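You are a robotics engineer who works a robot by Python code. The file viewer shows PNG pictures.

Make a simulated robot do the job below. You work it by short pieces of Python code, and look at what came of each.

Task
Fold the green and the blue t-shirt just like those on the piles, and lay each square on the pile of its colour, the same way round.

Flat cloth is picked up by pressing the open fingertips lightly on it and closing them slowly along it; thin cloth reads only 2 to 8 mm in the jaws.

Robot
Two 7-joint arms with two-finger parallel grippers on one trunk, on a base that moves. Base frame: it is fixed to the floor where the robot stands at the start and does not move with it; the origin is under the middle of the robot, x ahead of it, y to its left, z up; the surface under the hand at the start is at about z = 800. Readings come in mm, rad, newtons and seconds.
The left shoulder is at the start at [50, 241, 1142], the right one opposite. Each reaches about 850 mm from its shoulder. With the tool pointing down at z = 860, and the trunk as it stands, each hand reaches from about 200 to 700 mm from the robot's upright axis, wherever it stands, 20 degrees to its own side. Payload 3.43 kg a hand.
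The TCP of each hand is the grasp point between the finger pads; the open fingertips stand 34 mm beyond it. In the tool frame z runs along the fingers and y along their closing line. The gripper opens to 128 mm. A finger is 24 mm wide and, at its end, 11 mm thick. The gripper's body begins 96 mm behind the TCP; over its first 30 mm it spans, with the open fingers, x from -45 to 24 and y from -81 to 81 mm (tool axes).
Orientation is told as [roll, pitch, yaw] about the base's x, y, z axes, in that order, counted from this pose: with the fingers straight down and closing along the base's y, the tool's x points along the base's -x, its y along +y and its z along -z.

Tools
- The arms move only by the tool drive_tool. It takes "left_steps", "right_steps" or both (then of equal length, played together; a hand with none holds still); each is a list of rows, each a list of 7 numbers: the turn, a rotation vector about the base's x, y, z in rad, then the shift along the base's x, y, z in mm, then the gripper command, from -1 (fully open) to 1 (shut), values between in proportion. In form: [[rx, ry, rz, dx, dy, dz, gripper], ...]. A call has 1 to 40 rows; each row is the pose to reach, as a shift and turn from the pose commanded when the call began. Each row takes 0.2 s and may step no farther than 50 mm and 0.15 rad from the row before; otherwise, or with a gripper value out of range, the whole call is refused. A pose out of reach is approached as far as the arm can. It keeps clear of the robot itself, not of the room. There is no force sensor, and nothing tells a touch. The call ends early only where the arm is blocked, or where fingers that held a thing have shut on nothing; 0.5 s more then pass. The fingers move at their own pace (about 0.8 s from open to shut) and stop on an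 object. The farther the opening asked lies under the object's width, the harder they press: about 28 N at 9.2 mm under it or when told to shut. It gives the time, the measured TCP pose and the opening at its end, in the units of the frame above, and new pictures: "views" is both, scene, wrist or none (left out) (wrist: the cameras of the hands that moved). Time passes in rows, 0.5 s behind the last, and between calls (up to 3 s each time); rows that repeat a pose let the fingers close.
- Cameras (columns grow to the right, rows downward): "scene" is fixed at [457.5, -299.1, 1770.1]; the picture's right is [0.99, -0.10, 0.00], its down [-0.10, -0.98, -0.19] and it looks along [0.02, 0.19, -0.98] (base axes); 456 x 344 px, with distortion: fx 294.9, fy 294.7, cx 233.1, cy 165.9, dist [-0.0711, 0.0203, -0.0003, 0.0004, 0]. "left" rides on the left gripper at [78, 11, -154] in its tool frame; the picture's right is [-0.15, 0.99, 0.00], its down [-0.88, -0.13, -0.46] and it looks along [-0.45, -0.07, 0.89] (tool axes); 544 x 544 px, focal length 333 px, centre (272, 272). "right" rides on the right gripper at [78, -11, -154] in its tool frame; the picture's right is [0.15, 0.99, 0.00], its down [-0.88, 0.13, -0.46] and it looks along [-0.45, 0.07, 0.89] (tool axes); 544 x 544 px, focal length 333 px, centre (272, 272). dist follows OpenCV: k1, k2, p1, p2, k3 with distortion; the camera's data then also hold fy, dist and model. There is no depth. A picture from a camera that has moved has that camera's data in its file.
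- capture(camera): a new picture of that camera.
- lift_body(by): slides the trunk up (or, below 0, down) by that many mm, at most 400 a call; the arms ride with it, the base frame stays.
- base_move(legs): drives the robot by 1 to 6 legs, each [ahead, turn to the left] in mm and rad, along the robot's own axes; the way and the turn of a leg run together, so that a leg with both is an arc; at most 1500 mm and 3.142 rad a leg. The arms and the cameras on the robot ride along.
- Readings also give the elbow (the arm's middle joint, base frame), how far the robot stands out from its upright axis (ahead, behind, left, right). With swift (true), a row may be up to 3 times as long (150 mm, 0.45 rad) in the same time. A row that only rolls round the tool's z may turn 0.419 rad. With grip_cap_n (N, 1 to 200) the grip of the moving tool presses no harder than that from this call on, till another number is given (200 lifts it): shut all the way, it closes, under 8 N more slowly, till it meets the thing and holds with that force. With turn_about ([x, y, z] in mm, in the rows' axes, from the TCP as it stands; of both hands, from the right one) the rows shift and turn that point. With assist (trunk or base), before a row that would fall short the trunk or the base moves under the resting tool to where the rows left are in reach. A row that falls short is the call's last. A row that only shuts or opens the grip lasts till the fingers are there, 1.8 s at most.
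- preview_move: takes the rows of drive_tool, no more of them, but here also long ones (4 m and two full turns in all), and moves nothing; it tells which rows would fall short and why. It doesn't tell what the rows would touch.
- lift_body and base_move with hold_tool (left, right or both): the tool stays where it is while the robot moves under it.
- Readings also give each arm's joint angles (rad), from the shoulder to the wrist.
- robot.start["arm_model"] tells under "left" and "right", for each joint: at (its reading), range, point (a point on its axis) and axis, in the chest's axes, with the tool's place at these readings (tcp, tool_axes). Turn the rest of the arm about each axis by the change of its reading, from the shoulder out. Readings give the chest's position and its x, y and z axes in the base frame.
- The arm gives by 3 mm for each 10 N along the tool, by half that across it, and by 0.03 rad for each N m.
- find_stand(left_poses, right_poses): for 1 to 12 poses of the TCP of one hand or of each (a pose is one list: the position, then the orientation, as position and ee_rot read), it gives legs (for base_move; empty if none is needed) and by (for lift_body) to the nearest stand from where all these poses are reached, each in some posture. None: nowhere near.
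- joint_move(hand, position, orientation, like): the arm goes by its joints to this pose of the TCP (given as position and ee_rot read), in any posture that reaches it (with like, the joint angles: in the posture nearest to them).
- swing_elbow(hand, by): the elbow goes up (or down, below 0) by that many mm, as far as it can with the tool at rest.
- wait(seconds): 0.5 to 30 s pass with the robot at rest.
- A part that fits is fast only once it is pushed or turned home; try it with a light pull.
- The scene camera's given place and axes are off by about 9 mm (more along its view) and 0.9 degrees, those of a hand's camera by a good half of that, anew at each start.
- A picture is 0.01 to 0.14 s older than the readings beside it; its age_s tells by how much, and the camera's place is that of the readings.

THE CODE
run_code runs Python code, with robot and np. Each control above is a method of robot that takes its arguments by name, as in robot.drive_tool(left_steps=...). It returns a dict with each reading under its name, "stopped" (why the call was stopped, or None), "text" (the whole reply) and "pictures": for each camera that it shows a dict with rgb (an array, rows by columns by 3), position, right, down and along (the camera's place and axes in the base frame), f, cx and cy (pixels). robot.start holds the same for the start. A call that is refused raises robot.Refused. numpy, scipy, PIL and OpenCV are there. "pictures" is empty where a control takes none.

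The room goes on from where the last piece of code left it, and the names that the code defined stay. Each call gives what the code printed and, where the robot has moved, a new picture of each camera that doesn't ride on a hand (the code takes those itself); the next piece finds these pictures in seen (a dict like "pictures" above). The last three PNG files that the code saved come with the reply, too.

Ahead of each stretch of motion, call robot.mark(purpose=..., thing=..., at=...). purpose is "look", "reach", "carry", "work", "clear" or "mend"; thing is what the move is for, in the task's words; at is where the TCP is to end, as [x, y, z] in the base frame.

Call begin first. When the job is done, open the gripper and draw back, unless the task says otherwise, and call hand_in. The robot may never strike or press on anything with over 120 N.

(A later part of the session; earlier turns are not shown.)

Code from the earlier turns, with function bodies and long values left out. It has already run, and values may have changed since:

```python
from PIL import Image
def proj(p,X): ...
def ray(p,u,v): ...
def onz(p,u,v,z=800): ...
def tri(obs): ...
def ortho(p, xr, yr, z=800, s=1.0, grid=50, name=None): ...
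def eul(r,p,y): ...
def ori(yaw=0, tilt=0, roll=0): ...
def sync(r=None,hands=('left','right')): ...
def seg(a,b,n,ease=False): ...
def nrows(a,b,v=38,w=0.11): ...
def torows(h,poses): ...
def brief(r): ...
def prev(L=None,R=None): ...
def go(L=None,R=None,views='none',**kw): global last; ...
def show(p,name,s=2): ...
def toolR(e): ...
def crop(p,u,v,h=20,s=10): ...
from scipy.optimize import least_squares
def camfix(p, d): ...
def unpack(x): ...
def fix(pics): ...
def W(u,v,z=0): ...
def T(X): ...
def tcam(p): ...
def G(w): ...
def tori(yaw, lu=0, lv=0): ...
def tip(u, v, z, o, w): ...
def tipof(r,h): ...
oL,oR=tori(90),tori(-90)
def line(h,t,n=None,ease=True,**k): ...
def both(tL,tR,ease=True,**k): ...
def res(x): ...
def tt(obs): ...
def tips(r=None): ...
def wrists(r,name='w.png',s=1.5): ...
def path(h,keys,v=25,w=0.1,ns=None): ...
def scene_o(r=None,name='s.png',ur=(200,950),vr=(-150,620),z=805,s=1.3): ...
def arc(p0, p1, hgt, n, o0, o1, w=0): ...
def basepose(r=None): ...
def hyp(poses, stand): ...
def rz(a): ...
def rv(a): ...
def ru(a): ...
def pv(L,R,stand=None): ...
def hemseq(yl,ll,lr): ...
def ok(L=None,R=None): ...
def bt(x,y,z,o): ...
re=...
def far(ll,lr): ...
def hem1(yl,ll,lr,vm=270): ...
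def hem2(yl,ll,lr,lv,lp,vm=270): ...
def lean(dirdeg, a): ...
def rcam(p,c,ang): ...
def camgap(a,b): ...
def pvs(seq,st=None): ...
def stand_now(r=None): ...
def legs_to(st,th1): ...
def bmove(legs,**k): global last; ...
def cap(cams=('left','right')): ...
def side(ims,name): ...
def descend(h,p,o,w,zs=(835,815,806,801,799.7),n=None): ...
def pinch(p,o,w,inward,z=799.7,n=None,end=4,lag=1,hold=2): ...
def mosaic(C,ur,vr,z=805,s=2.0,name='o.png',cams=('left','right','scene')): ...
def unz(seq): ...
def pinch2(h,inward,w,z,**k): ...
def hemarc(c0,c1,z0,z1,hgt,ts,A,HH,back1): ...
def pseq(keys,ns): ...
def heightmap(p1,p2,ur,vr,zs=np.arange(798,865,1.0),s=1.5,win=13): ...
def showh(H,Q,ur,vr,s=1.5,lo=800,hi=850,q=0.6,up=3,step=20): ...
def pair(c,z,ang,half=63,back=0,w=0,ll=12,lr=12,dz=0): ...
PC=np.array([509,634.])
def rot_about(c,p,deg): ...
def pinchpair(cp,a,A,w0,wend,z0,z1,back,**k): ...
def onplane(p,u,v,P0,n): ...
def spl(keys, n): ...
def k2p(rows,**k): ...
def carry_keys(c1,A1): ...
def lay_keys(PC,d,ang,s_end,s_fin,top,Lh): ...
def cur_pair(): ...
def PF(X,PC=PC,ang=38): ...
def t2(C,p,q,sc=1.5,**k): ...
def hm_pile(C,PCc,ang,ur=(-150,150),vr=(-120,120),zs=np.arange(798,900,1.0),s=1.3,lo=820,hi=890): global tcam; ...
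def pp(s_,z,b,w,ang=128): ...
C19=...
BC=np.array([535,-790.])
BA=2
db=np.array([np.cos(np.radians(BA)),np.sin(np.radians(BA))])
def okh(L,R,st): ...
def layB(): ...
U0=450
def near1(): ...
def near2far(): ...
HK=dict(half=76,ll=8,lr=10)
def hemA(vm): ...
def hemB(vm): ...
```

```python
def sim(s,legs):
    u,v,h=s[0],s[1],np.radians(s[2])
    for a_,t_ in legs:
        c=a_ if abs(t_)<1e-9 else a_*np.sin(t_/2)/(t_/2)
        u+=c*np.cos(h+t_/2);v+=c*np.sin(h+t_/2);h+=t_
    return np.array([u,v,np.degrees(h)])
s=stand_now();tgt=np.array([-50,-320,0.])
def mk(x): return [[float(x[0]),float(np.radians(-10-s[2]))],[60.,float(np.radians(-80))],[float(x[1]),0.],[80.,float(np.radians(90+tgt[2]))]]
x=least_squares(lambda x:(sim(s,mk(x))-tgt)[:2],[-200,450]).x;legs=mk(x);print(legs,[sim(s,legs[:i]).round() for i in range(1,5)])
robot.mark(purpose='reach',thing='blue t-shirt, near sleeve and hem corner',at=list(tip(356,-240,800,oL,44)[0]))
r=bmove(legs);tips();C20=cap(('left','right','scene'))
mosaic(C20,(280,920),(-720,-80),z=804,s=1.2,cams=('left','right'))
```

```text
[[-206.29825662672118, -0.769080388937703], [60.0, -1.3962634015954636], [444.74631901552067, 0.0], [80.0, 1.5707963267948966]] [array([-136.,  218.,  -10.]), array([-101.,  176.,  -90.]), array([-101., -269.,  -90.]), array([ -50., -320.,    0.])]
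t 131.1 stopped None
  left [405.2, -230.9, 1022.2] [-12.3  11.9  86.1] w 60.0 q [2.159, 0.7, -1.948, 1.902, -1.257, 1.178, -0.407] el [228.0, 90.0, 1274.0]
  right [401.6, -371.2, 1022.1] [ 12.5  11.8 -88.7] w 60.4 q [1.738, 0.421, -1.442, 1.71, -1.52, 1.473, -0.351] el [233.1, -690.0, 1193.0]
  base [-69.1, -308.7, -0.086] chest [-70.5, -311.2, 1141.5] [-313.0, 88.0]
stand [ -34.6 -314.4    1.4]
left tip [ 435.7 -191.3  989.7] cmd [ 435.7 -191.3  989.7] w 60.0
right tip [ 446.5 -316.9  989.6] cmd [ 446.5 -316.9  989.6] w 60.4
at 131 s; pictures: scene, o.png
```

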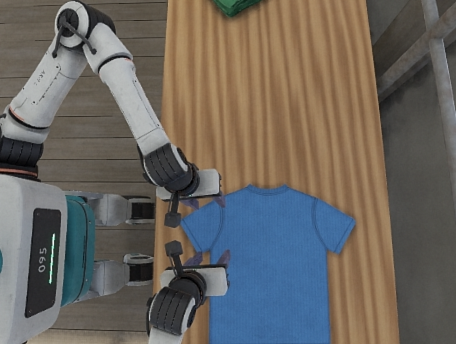

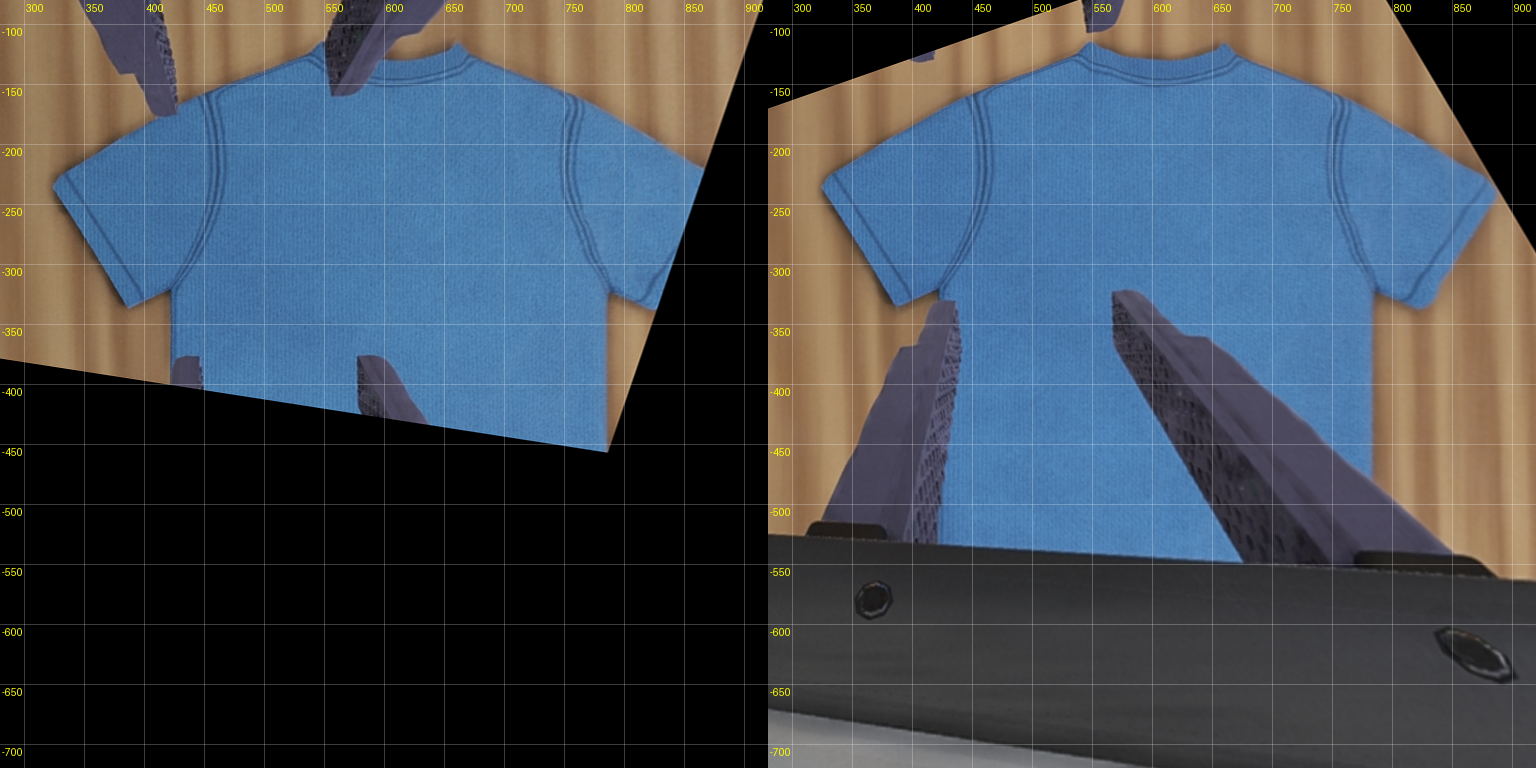

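```python
print(ok(*near1())[1])
L,R=both(tip(356,-240,850,oL,44),tip(447,-595,850,oR,38))
print(min(camgap(x,y) for x,y in zip(L,R)))
r=go(L,R,views='wrist');tips();C21=fix(r['pictures'])
side([ortho(tcam(C21['left']),(290,530),(-370,-130),z=803,s=3)[0],ortho(tcam(C21['right']),(380,660),(-740,-500),z=803,s=3)[0]],'o.png')
```

```text
every row is in reach
65.12296460574636
t 133.3 stopped None
  left [327.2, -277.5, 883.8] [ 0.2  0.1 83.5] w 45.2 q [1.948, 0.372, -2.063, 1.913, -1.328, 1.138, -0.194] el [287.0, -5.0, 1241.0]
  right [377.8, -640.7, 883.6] [  0.1   0.1 -96.5] w 39.2 q [1.555, 0.949, -1.616, 1.717, -1.588, 1.51, -0.78] el [131.0, -813.0, 1137.0]
  base [-69.1, -308.7, -0.086] chest [-70.5, -311.2, 1141.2] [-313.0, 88.0]
left tip [ 355.7 -239.8  849.8] cmd [ 356. -240.  850.] w 45.2
right tip [ 446.2 -595.   849.6] cmd [ 447. -595.  850.] w 39.2
at 133 s; pictures: scene, o.png
```

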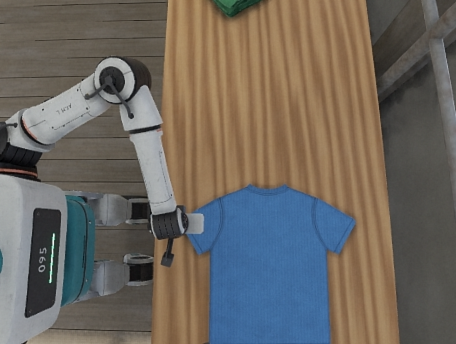

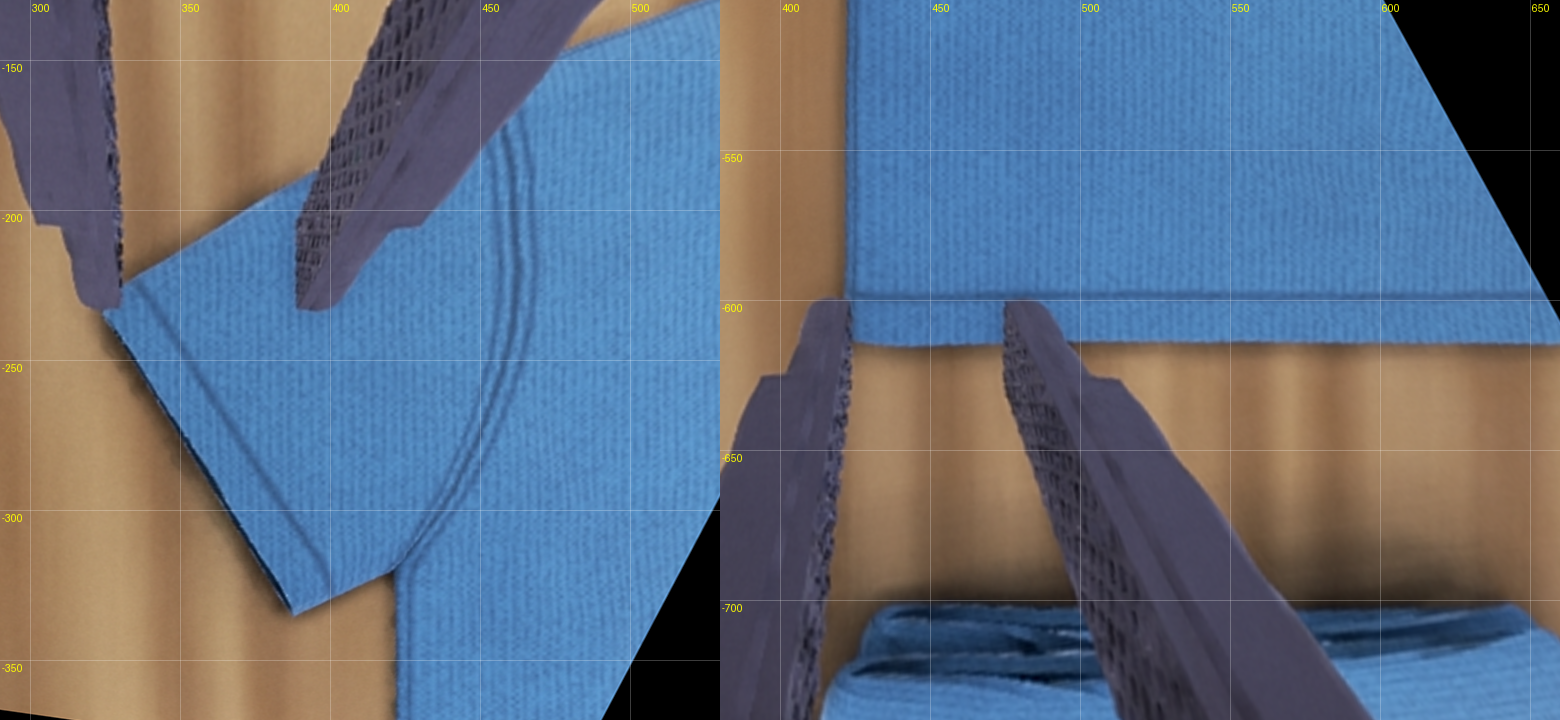

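```python
zs=(832,815,806,801,799.5)
L=[tip(356,-238,z,oL,44) for z in zs];R=[tip(445,-599,z,oR,34) for z in zs]
r=go(L,R);tips()
robot.mark(purpose='work',thing='blue t-shirt, pinch the near side',at=list(L[-1][0]))
L=pinch((356,-238),oL,44,(1,0),z=799.5);R=pinch((445,-599),oR,34,(1,0),z=799.3)
R=[tip(445,-599,799.3,oR,34)]*(len(L)-len(R))+R
r=go(L,R,views='both');tips();wrists(r)
```

```text
t 134.9 stopped None
  left [328.0, -276.2, 836.6] [-0.2  0.2 83.6] w 41.6 q [1.855, 0.347, -2.122, 1.892, -1.436, 1.063, -0.157] el [296.0, -13.0, 1215.0]
  right [376.3, -644.8, 835.7] [  0.4   0.1 -96.5] w 34.4 q [1.464, 0.948, -1.648, 1.698, -1.656, 1.412, -0.789] el [131.0, -813.0, 1119.0]
  base [-69.1, -308.7, -0.086] chest [-71.4, -311.0, 1141.3] [-313.0, 88.0]
left tip [ 356.6 -238.4  802.6] cmd [ 356.  -238.   799.5] w 41.6
right tip [ 445.4 -599.3  801.7] cmd [ 445.  -599.   799.5] w 34.4
t 138.0 stopped None
  left [346.1, -278.4, 836.6] [-0.2  0.3 83.4] w 3.2 q [1.848, 0.335, -2.126, 1.822, -1.408, 1.065, -0.223] el [298.0, -16.0, 1213.0]
  right [390.4, -645.6, 835.8] [  0.4  -0.1 -96.6] w 4.0 q [1.463, 0.909, -1.642, 1.63, -1.651, 1.415, -0.815] el [140.0, -806.0, 1118.0]
  base [-69.1, -308.8, -0.086] chest [-71.6, -311.0, 1142.0] [-313.0, 88.0]
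left tip [ 374.8 -238.7  802.6] cmd [ 376.  -238.   799.5] w 3.2
right tip [ 459.5 -598.7  801.8] cmd [ 460.  -599.   799.3] w 4.0
at 138 s; pictures: scene, w.png
```

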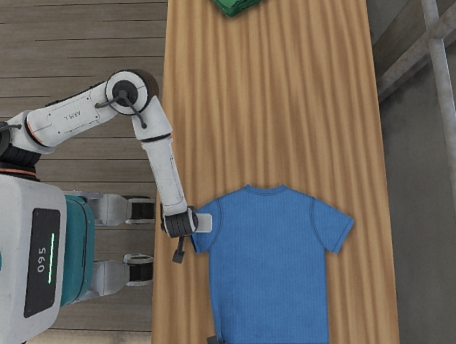

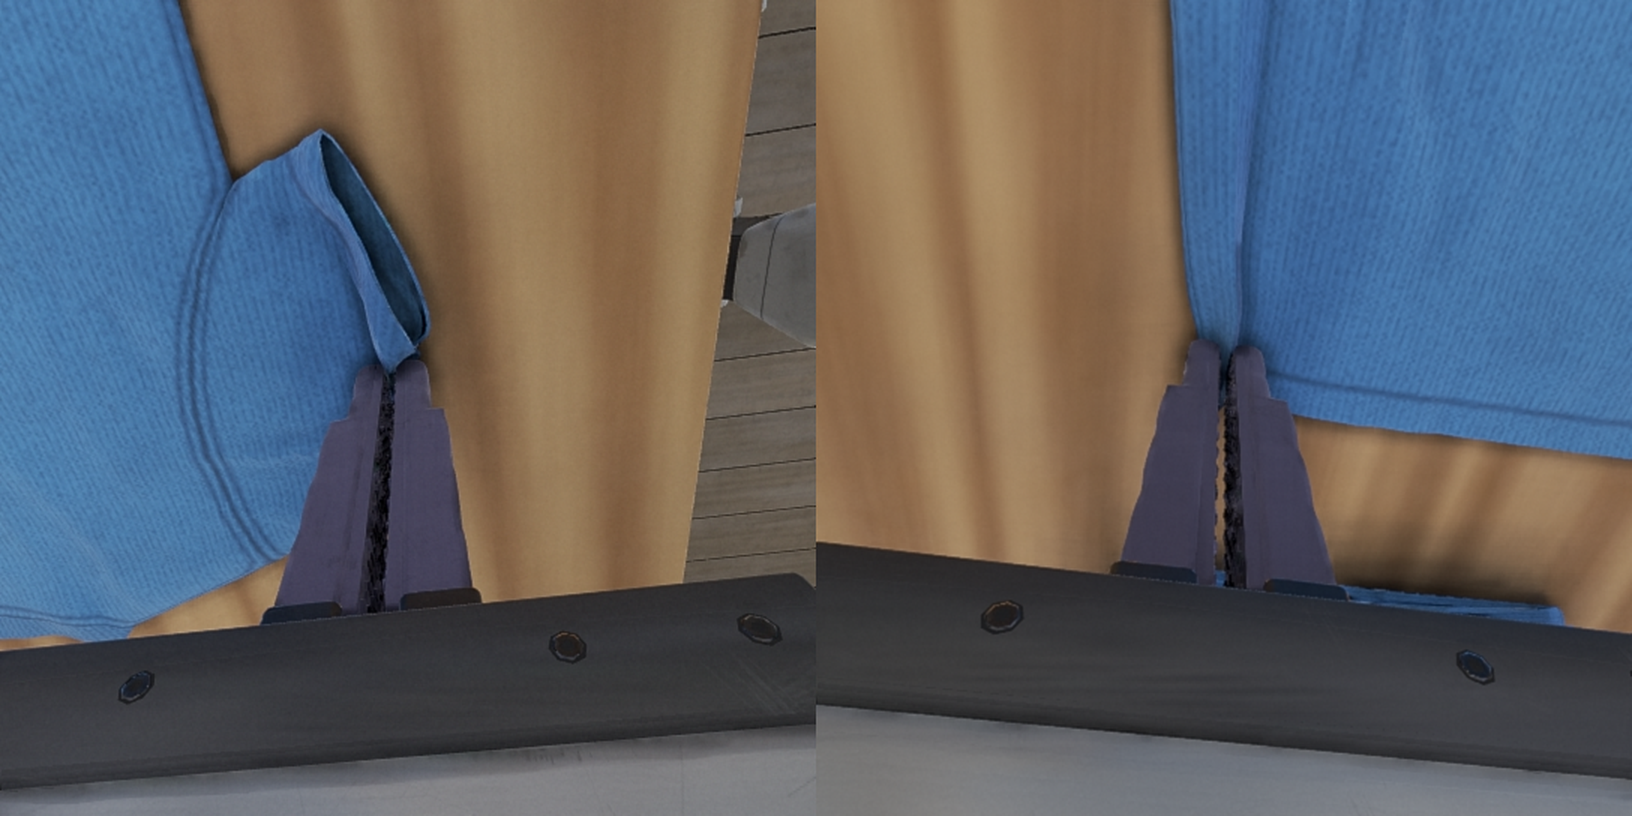

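```python
robot.mark(purpose='work',thing='blue t-shirt, draw closer and fold the near side over',at=list(tip(478,-238,820,oL,0)[0]))
L=path('left',[tip(369,-238,812,oL,0),tip(245,-238,822,oL,0),tip(229,-238,828,oL,0)],ns=[2,7,2])
R=path('right',[tip(453,-599,809,oR,0),tip(328,-599,814,oR,0),tip(312,-599,816,oR,0)],ns=[2,7,2])
o,t=ok(L,R);print(t)
if o:
    r=go(L,R,views='both');tips();C22=fix(r['pictures']);mosaic(C22,(200,760),(-680,-80),z=804,s=1.0)
```

```text
every row is in reach
t 140.7 stopped None
  left [201.4, -261.9, 861.8] [ 0.   0.2 83.5] w 3.2 q [1.977, 0.333, -2.096, 2.335, -1.538, 1.031, 0.295] el [286.0, -16.0, 1250.0]
  right [243.9, -629.6, 850.1] [  0.1  -0.1 -96.5] w 4.0 q [1.438, 1.248, -1.632, 2.244, -1.724, 1.452, -0.541] el [47.0, -853.0, 1125.0]
  base [-69.1, -308.7, -0.086] chest [-70.4, -311.2, 1141.5] [-313.0, 88.0]
left tip [ 229.1 -238.2  827.8] cmd [ 229. -238.  828.] w 3.2
right tip [ 311.9 -598.9  816.1] cmd [ 312. -599.  816.] w 4.0
at 141 s; pictures: scene, o.png
```

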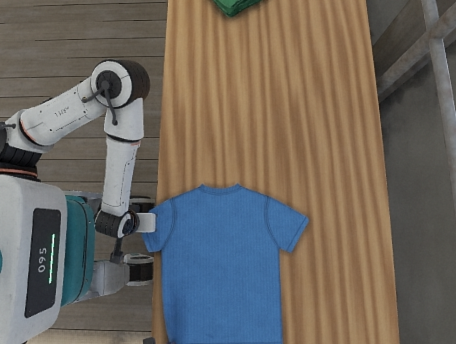

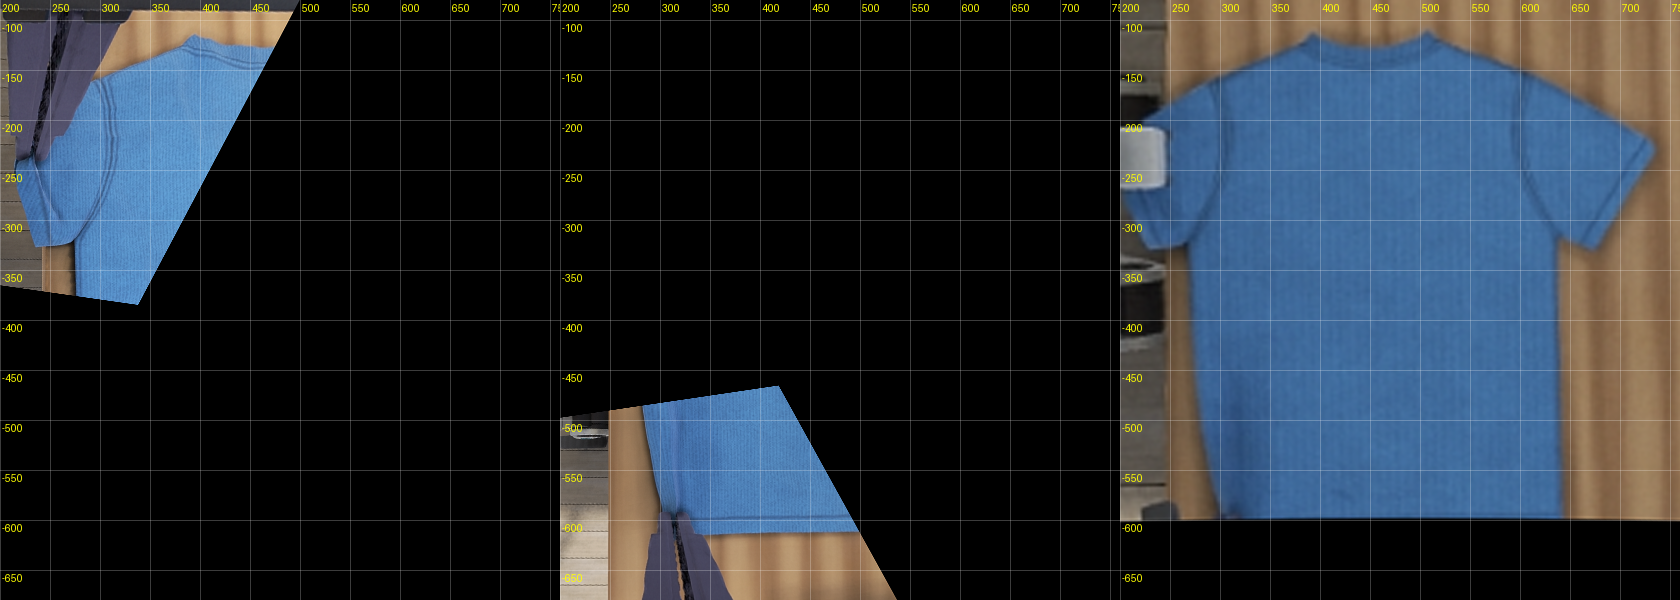

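```python
L=arc((229,-238,828),(486,-235,820),95,14,oL,tori(90,20))
R=arc((312,-599,816),(409,-598,818),35,14,oR,tori(-90,35))
L2=[tip(488,-235,823,tori(90,12),36),tip(486,-235,820,oL,76)]
R2=[tip(411,-598,823,tori(-90,18),28),tip(410,-598,817,oR,56)]
o,t=ok(L+L2+[tip(585,-235,812,tori(90,-8),70)],R+R2+[tip(480,-598,812,oR,56)]);print(t)
if o:
    r=go(L,R,views='scene');tips();scene_o(r,ur=(200,760),vr=(-640,-80),s=1.5)
    robot.mark(purpose='clear',thing='blue t-shirt, near side',at=list(L2[1][0]))
    r=go(path('left',L2,ns=[3,3]),path('right',R2,ns=[3,3]),views='both');tips();wrists(r);C23=fix(r['pictures'])
    mosaic(C23,(320,620),(-640,-90),z=808,s=1.6)
```

```text
every row is in reach
t 144.0 stopped None
  left [468.2, -288.5, 851.9] [19.9  0.1 83.6] w 3.2 q [1.569, -0.016, -1.962, 0.611, -1.061, 1.644, -1.016] el [307.0, -127.0, 1133.0]
  right [359.7, -641.9, 845.8] [-34.6  -0.2 -96.3] w 4.0 q [1.436, 0.581, -1.677, 1.0, -1.309, 1.906, -1.11] el [210.0, -732.9, 1103.0]
  base [-69.1, -308.7, -0.086] chest [-70.7, -311.2, 1141.2] [-313.0, 88.0]
left tip [ 485.6 -235.1  819.9] cmd [ 486. -235.  820.] w 3.2
right tip [ 409.  -598.4  817.8] cmd [ 409. -598.  818.] w 4.0
t 145.7 stopped None
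  left [457.9, -287.5, 854.1] [ 0.  -0.1 83.6] w 75.6 q [1.768, 0.229, -2.07, 1.321, -1.253, 1.192, -0.609] el [307.0, -50.0, 1195.0]
  right [341.8, -640.0, 851.0] [  0.2  -0.1 -96.5] w 56.0 q [1.478, 1.03, -1.641, 1.861, -1.663, 1.442, -0.71] el [109.0, -826.0, 1127.0]
  base [-69.1, -308.8, -0.086] chest [-70.4, -311.4, 1144.8] [-313.0, 88.0]
left tip [ 486.8 -235.2  820.1] cmd [ 486. -235.  820.] w 75.6
right tip [ 410.4 -598.5  817. ] cmd [ 410. -598.  817.] w 56.0
at 146 s; pictures: scene, s.png, w.png, o.png
```

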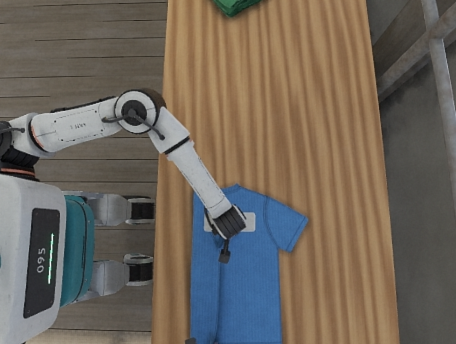

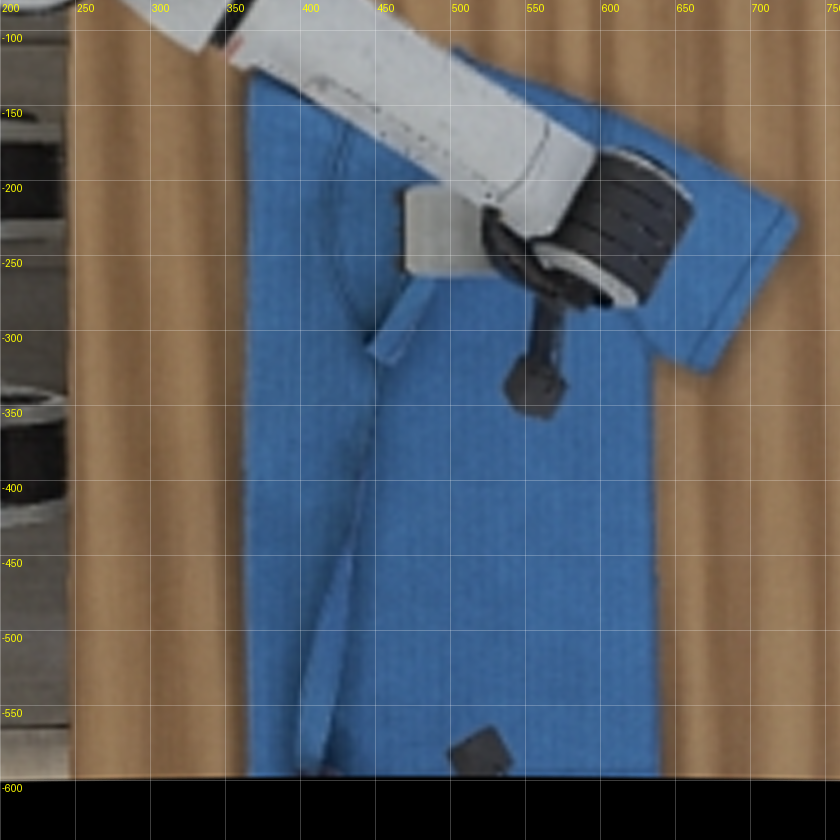

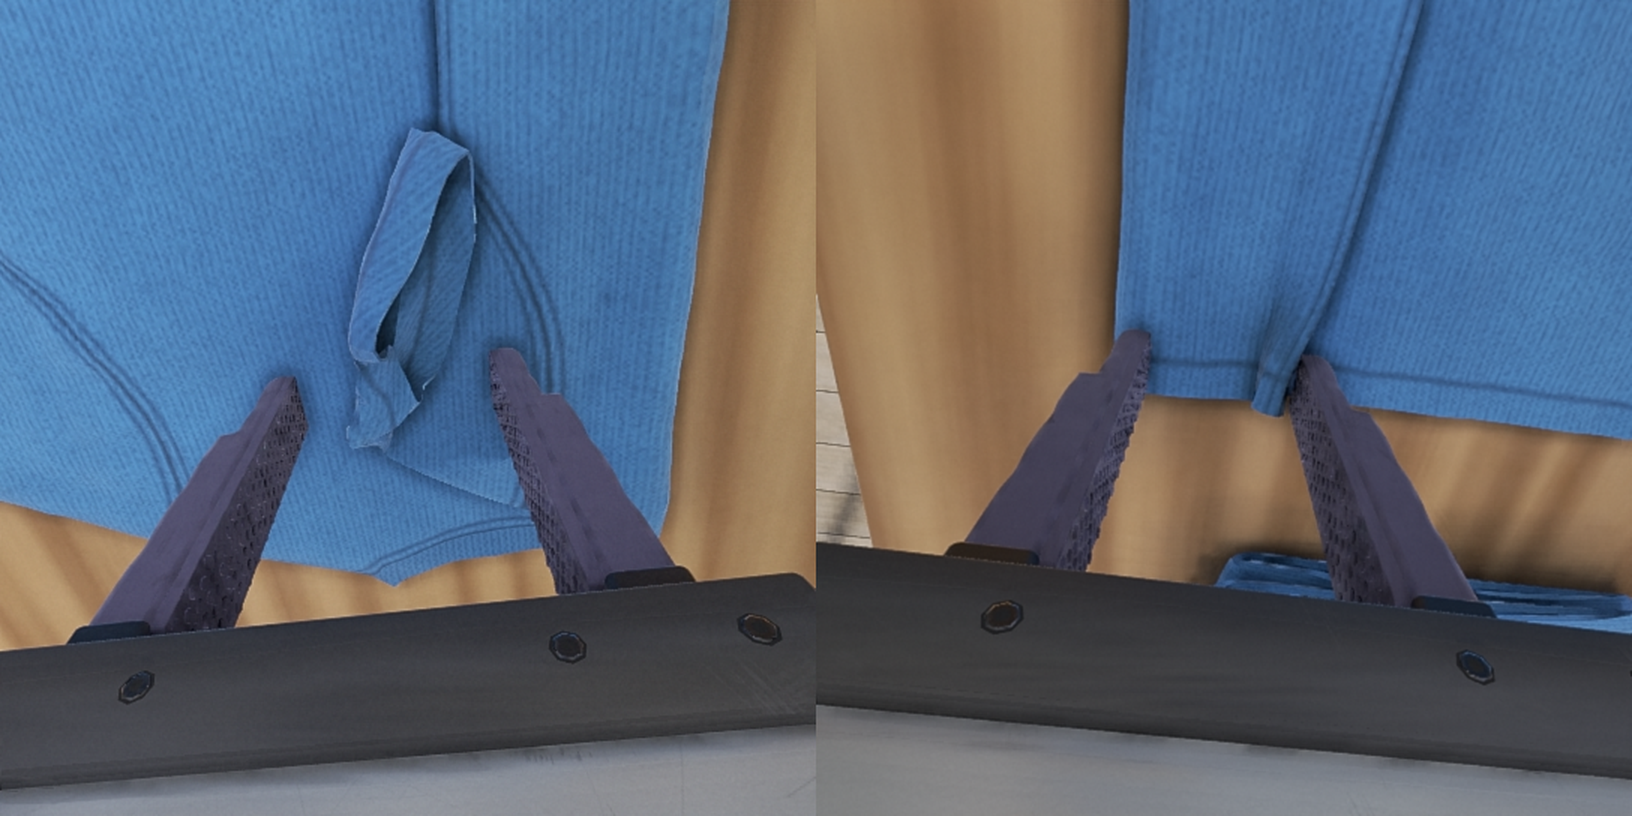

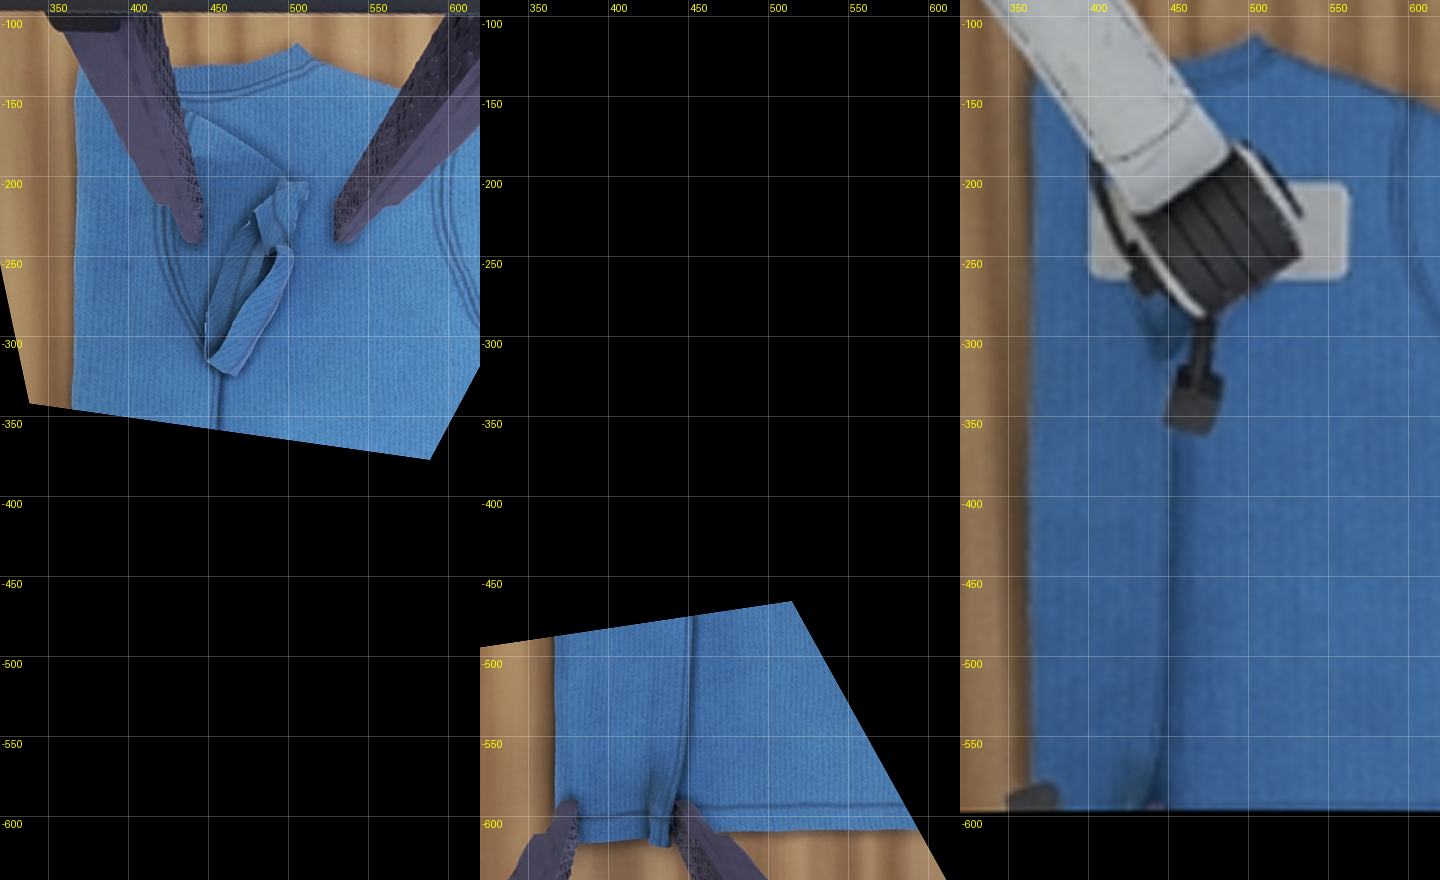

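```python
robot.mark(purpose='work',thing='blue t-shirt, smooth the sleeve',at=list(tip(590,-258,811,oL,76)[0]))
L=path('left',[tip(492,-252,811,oL,76),tip(540,-256,810.5,oL,76),tip(585,-258,811,tori(90,-4),50),tip(585,-250,850,tori(90,-6),44),tip(560,-225,895,tori(96,-4),44)],ns=[2,3,4,2,2])
R=path('right',[tip(470,-599,813,oR,56),tip(500,-590,850,tori(-85),44),tip(520,-540,895,tori(-72),34)],ns=[5,4,4])
o,t=ok(L,R);print(t)
if o:
    r=go(L,R,views='both');tips();wrists(r);C24=fix(r['pictures'])
    mosaic(C24,(320,760),(-640,-90),z=806,s=1.25)
```

```text
every row is in reach
t 149.3 stopped None
  left [529.5, -285.1, 928.9] [-4.   0.4 89.6] w 43.6 q [1.817, 0.162, -1.986, 1.014, -1.21, 1.344, -0.712] el [304.0, -71.0, 1209.0]
  right [457.0, -594.5, 928.9] [  0.    0.1 -78.2] w 33.2 q [1.63, 0.648, -1.59, 1.347, -1.527, 1.595, -1.168] el [200.0, -750.0, 1156.0]
  base [-69.1, -308.7, -0.086] chest [-70.5, -311.3, 1141.5] [-313.0, 88.0]
left tip [ 560.1 -224.9  895. ] cmd [ 560. -225.  895.] w 43.6
right tip [ 519.8 -540.4  894.9] cmd [ 520. -540.  895.] w 33.2
at 149 s; pictures: scene, w.png, o.png
```

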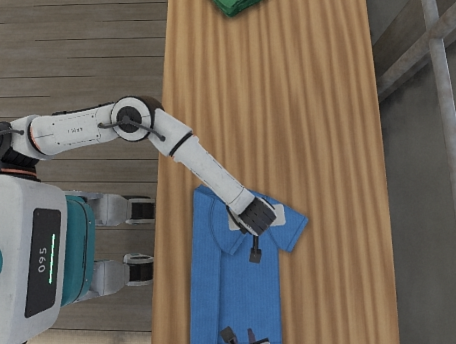

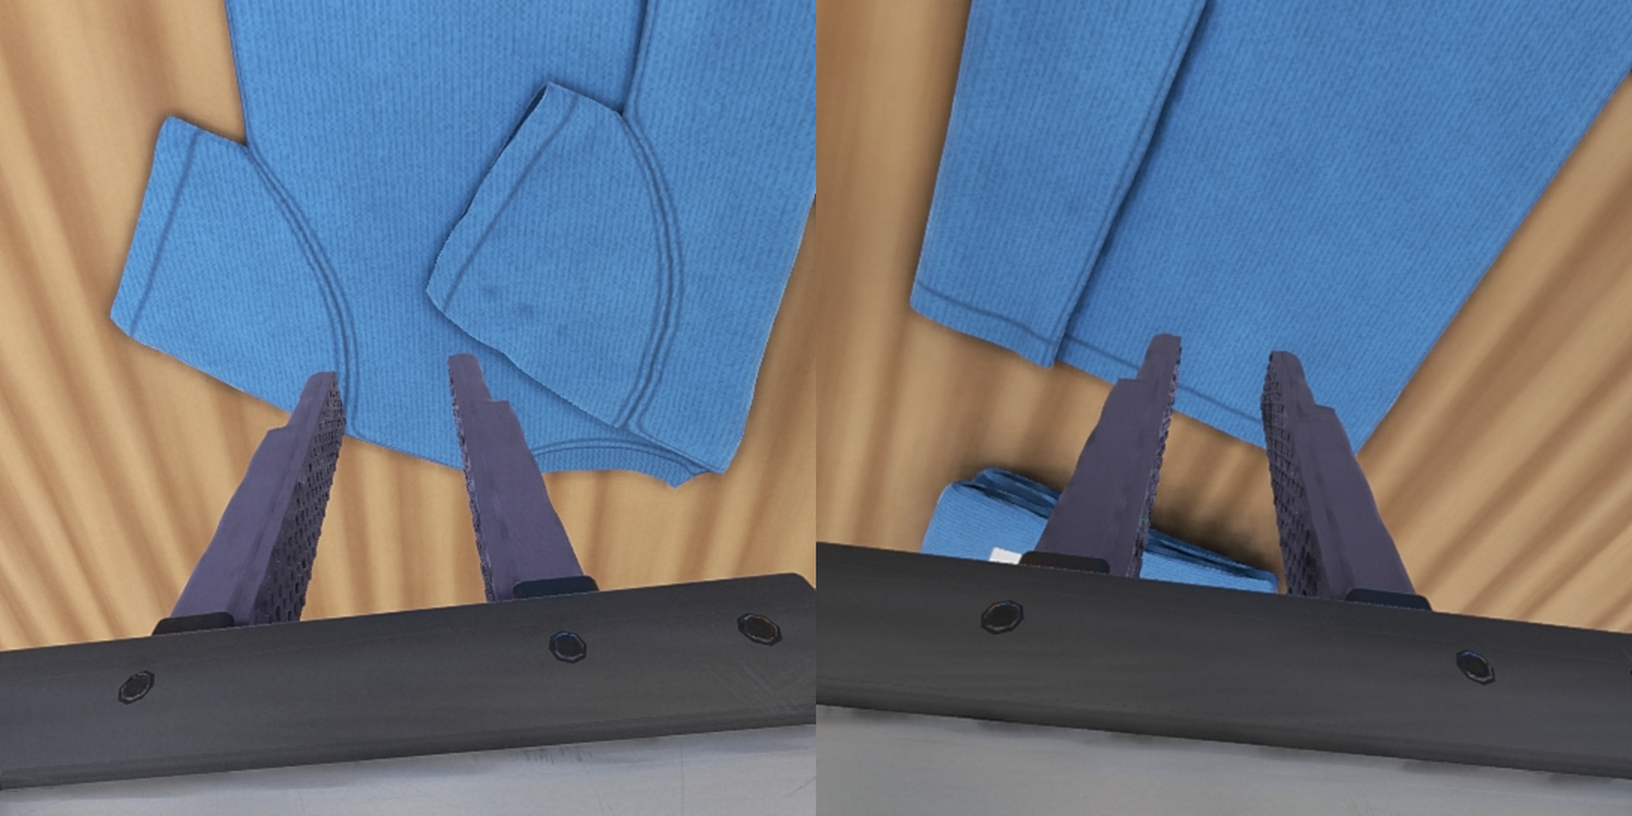

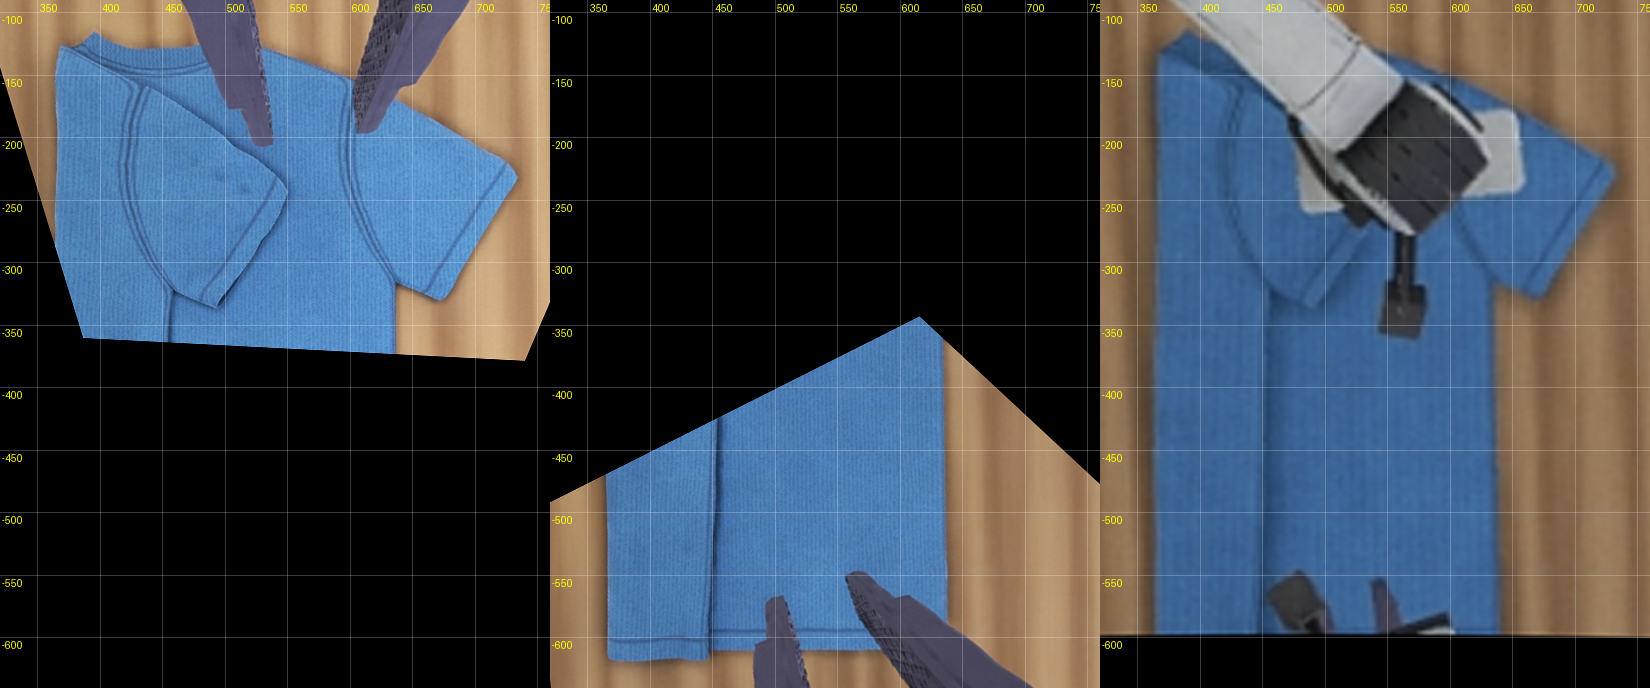

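```python
def farB(ll):
    L=[tip(702,-236,850,oL,44),tip(702,-236,800,oL,44),tip(554,-236,925,oL,0),tip(443,-236,826,tori(90,ll),0),tip(443,-236,822,oL,76),tip(350,-255,815,tori(90,3),50),tip(400,-300,890,tori(65),50)]
    R=[tip(617,-596,850,oR,44),tip(617,-596,800,oR,44),tip(557,-596,850,oR,0),tip(520,-596,818,tori(-90,-35),0),tip(520,-596,820,oR,60),tip(440,-596,850,oR,50),tip(400,-596,890,tori(-160,-8),50)]
    return L,R
U0=460;HK=dict(half=76,ll=8,lr=10)
for st in [(50,-328,-19),(55,-330,-22),(45,-328,-17),(55,-330,-16)]:
    print(st,okh(*farB(-12),st),'| hemA',okh(*hemA(-310),st))
```

```text
(50, -328, -19) ok | hemA left hand would fall short: row 2 (row 2: the arm would meet the robot's body; short by 44.0 mm and 0.0 rad
(55, -330, -22) left hand would fall short: row 6 (row 6: joint 4 at its end (1 is at the shoulder); short by 7.0 mm and 0.0 rad | right hand would fall short: row 2 (row 2: the arm would meet the robot's body; short by 10.0 mm and 0.0 rad | hemA ok
(45, -328, -17) ok | hemA left hand would fall short: row 1, 2, 3 (row 1: the arm would meet the robot's body; short by 4.0 mm and 0.035 rad
(55, -330, -16) ok | hemA left hand would fall short: row 2, 3 (row 2: the arm would meet the robot's body; short by 83.0 mm and 0.0 rad
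at 149 s; pictures: scene
```

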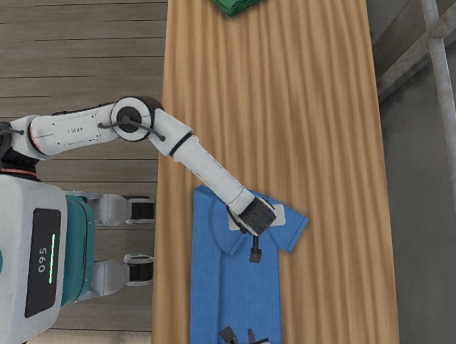

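```python
HK=dict(half=77,ll=4,lr=13);print(camgap(*pair((0,0),900,0,**HK)))
for st in [(55,-332,-19),(55,-332,-20.5),(52,-330,-18)]:
    print(st,okh(*farB(-12),st),'| hemA',okh(*hemA(-310),st))
for hd in (10,13): print('hemB',hd,okh(*hemB(-310),(55,-332,hd)))
```

```text
56.1310118863966
(55, -332, -19) ok | hemA ok
(55, -332, -20.5) ok | hemA ok
(52, -330, -18) ok | hemA left hand would fall short: row 2 (row 2: the arm would meet the robot's body; short by 27.0 mm and 0.0 rad
hemB 10 left hand would fall short: row 6 (row 6: the arm would meet the robot's body; short by 7.0 mm and 0.0 rad | right hand would fall short: row 4 (row 4: the arm would meet the robot's body; short by 18.0 mm and 0.0 rad
hemB 13 left hand would fall short: row 6, 7 (row 6: the arm would meet the robot's body; short by 31.0 mm and 0.035 rad
at 149 s; pictures: scene
```

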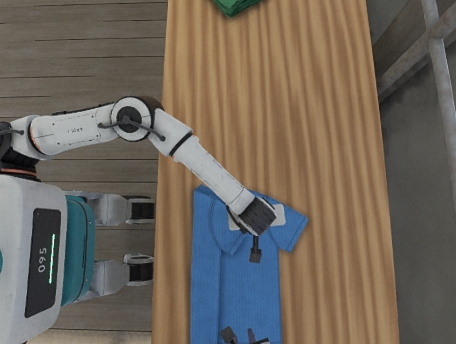

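```python
robot.mark(purpose='reach',thing='blue t-shirt, far sleeve and hem corner',at=list(tip(702,-236,800,oL,44)[0]))
s=stand_now();print(s)
r=bmove([[92.,float(np.radians(-20-s[2]))]],hold_tool='both');tips()
L,R=both(tip(702,-236,850,oL,44),tip(617,-596,850,oR,34))
o,t=ok(L+[tip(702,-236,799,oL,44)],R+[tip(617,-596,799,oR,34)]);print(t)
if o and not r['stopped']:
    r=go(L,R,views='wrist');tips();C25=fix(r['pictures'])
    side([ortho(tcam(C25['left']),(520,780),(-350,-100),z=803,s=3)[0],ortho(tcam(C25['right']),(440,700),(-700,-450),z=803,s=3)[0]],'o.png')
```

```text
[ -34.622 -314.439    1.406]
t 153.2 stopped None
  left [528.0, -284.8, 928.7] [-4.2  0.5 89.5] w 43.6 q [2.154, 0.942, -2.22, 1.972, -1.391, 1.278, -0.209] el [428.0, -3.0, 1239.0]
  right [455.6, -593.9, 929.3] [ -0.1  -0.1 -78.6] w 33.2 q [1.621, 0.229, -1.567, 1.333, -1.529, 1.599, -1.129] el [204.0, -756.0, 1157.0]
  base [15.0, -333.0, -0.463] chest [16.0, -336.1, 1141.3] [-313.0, 88.0]
stand [  51.6 -329.3  -20.2]
left tip [ 558.7 -224.9  894.8] cmd [ 558.7 -224.9  894.8] w 43.6
right tip [ 518.3 -540.1  895.3] cmd [ 518.3 -540.1  895.3] w 33.2
every row is in reach
t 154.7 stopped None
  left [671.5, -311.6, 883.8] [ 0.3  0.1 83.7] w 43.6 q [1.789, 0.661, -2.063, 1.161, -1.257, 1.323, -0.801] el [473.0, -98.0, 1188.0]
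  right [547.6, -659.9, 883.9] [ -0.4   0.1 -96.5] w 33.2 q [1.538, -0.096, -1.597, 0.456, -1.562, 1.538, -1.37] el [249.0, -667.0, 1131.0]
  base [15.0, -333.0, -0.463] chest [16.0, -335.8, 1142.0] [-313.0, 88.0]
left tip [ 701.6 -235.7  849.8] cmd [ 702. -236.  850.] w 43.6
right tip [ 616.8 -595.4  849.9] cmd [ 617. -596.  850.] w 33.2
at 155 s; pictures: scene, o.png
```

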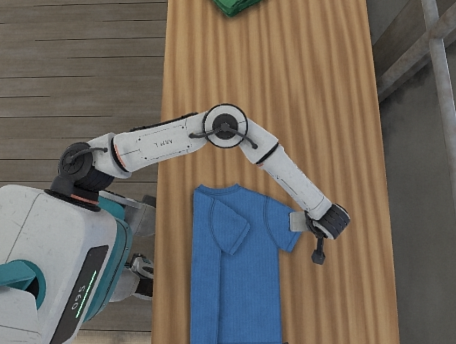

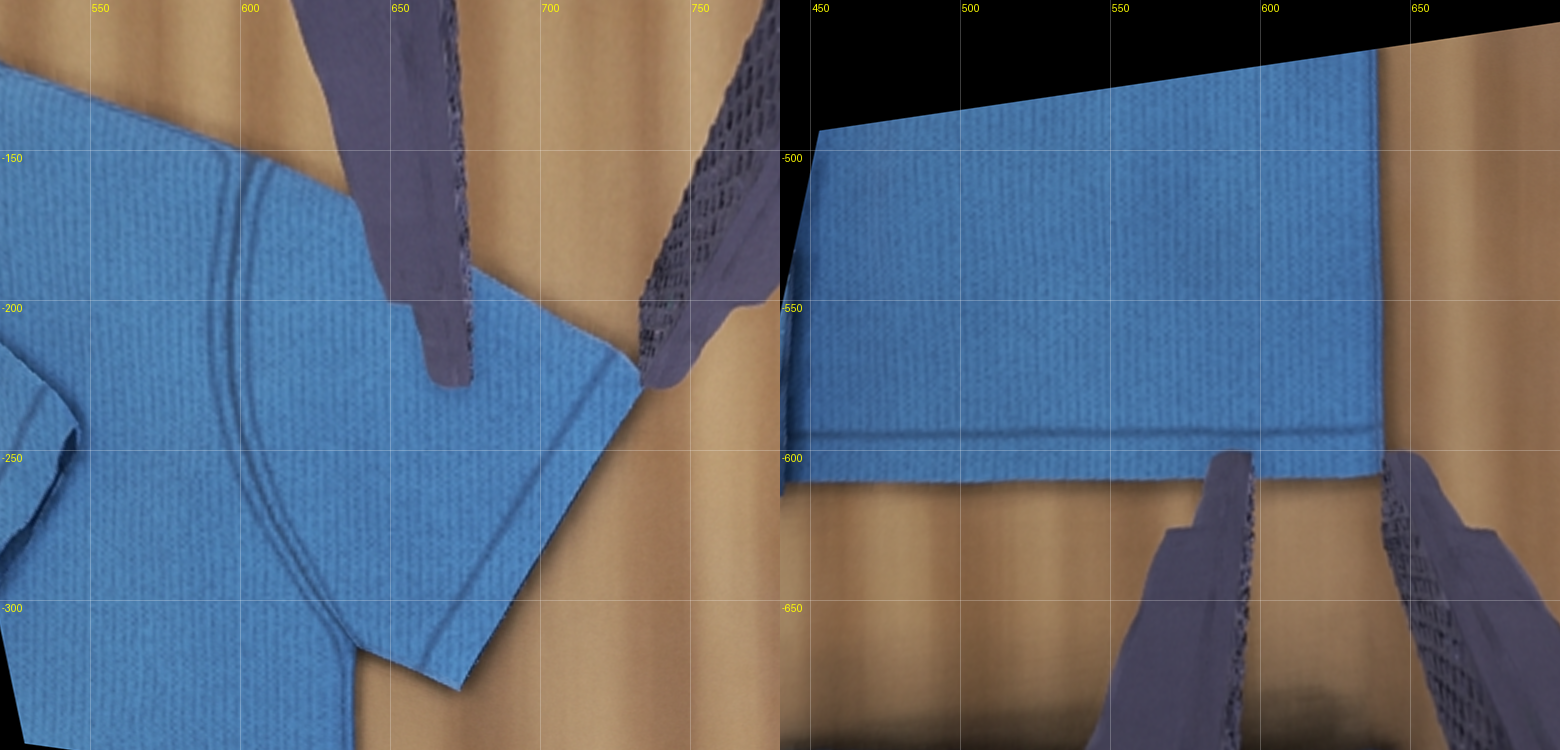

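```python
L=[tip(701,-232,z,oL,44) for z in zs];R=[tip(617,-593,z,oR,34) for z in zs]
r=go(L,R);tips()
robot.mark(purpose='work',thing='blue t-shirt, pinch the far side',at=list(L[-1][0]))
L=pinch((701,-232),oL,44,(-1,0),z=799.5);R=pinch((617,-593),oR,34,(-1,0),z=799.3)
R=[tip(617,-593,799.3,oR,34)]*(len(L)-len(R))+R
r=go(L,R,views='both');tips();wrists(r);C26=fix(r['pictures']);mosaic(C26,(320,760),(-640,-90),z=804,s=1.25)
```

```text
t 156.2 stopped None
  left [671.1, -307.7, 836.9] [ 0.   0.2 83.7] w 43.6 q [1.7, 0.66, -2.07, 1.148, -1.29, 1.234, -0.801] el [475.0, -99.0, 1166.0]
  right [547.4, -657.4, 835.9] [ -0.2  -0.1 -96.5] w 32.8 q [1.457, -0.134, -1.62, 0.386, -1.585, 1.459, -1.4] el [251.0, -655.0, 1107.0]
  base [15.0, -333.0, -0.463] chest [15.1, -335.8, 1142.1] [-313.0, 88.0]
left tip [ 700.9 -231.9  802.9] cmd [ 701.  -232.   799.5] w 43.6
right tip [ 616.5 -593.1  801.9] cmd [ 617.  -593.   799.5] w 32.8
t 159.7 stopped None
  left [652.4, -306.2, 836.9] [-0.4  0.4 83.7] w 3.6 q [1.749, 0.7, -2.119, 1.276, -1.299, 1.196, -0.73] el [472.0, -86.0, 1175.0]
  right [533.5, -655.6, 835.9] [  0.3   0.1 -96.3] w 6.0 q [1.464, 0.002, -1.625, 0.658, -1.593, 1.449, -1.264] el [237.0, -695.0, 1107.0]
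  base [15.0, -333.0, -0.463] chest [15.4, -335.8, 1141.2] [-313.0, 88.0]
left tip [ 682.4 -232.6  802.9] cmd [ 681.  -232.   799.5] w 3.6
right tip [ 602.7 -592.7  801.9] cmd [ 602.  -593.   799.3] w 6.0
at 160 s; pictures: scene, w.png, o.png
```

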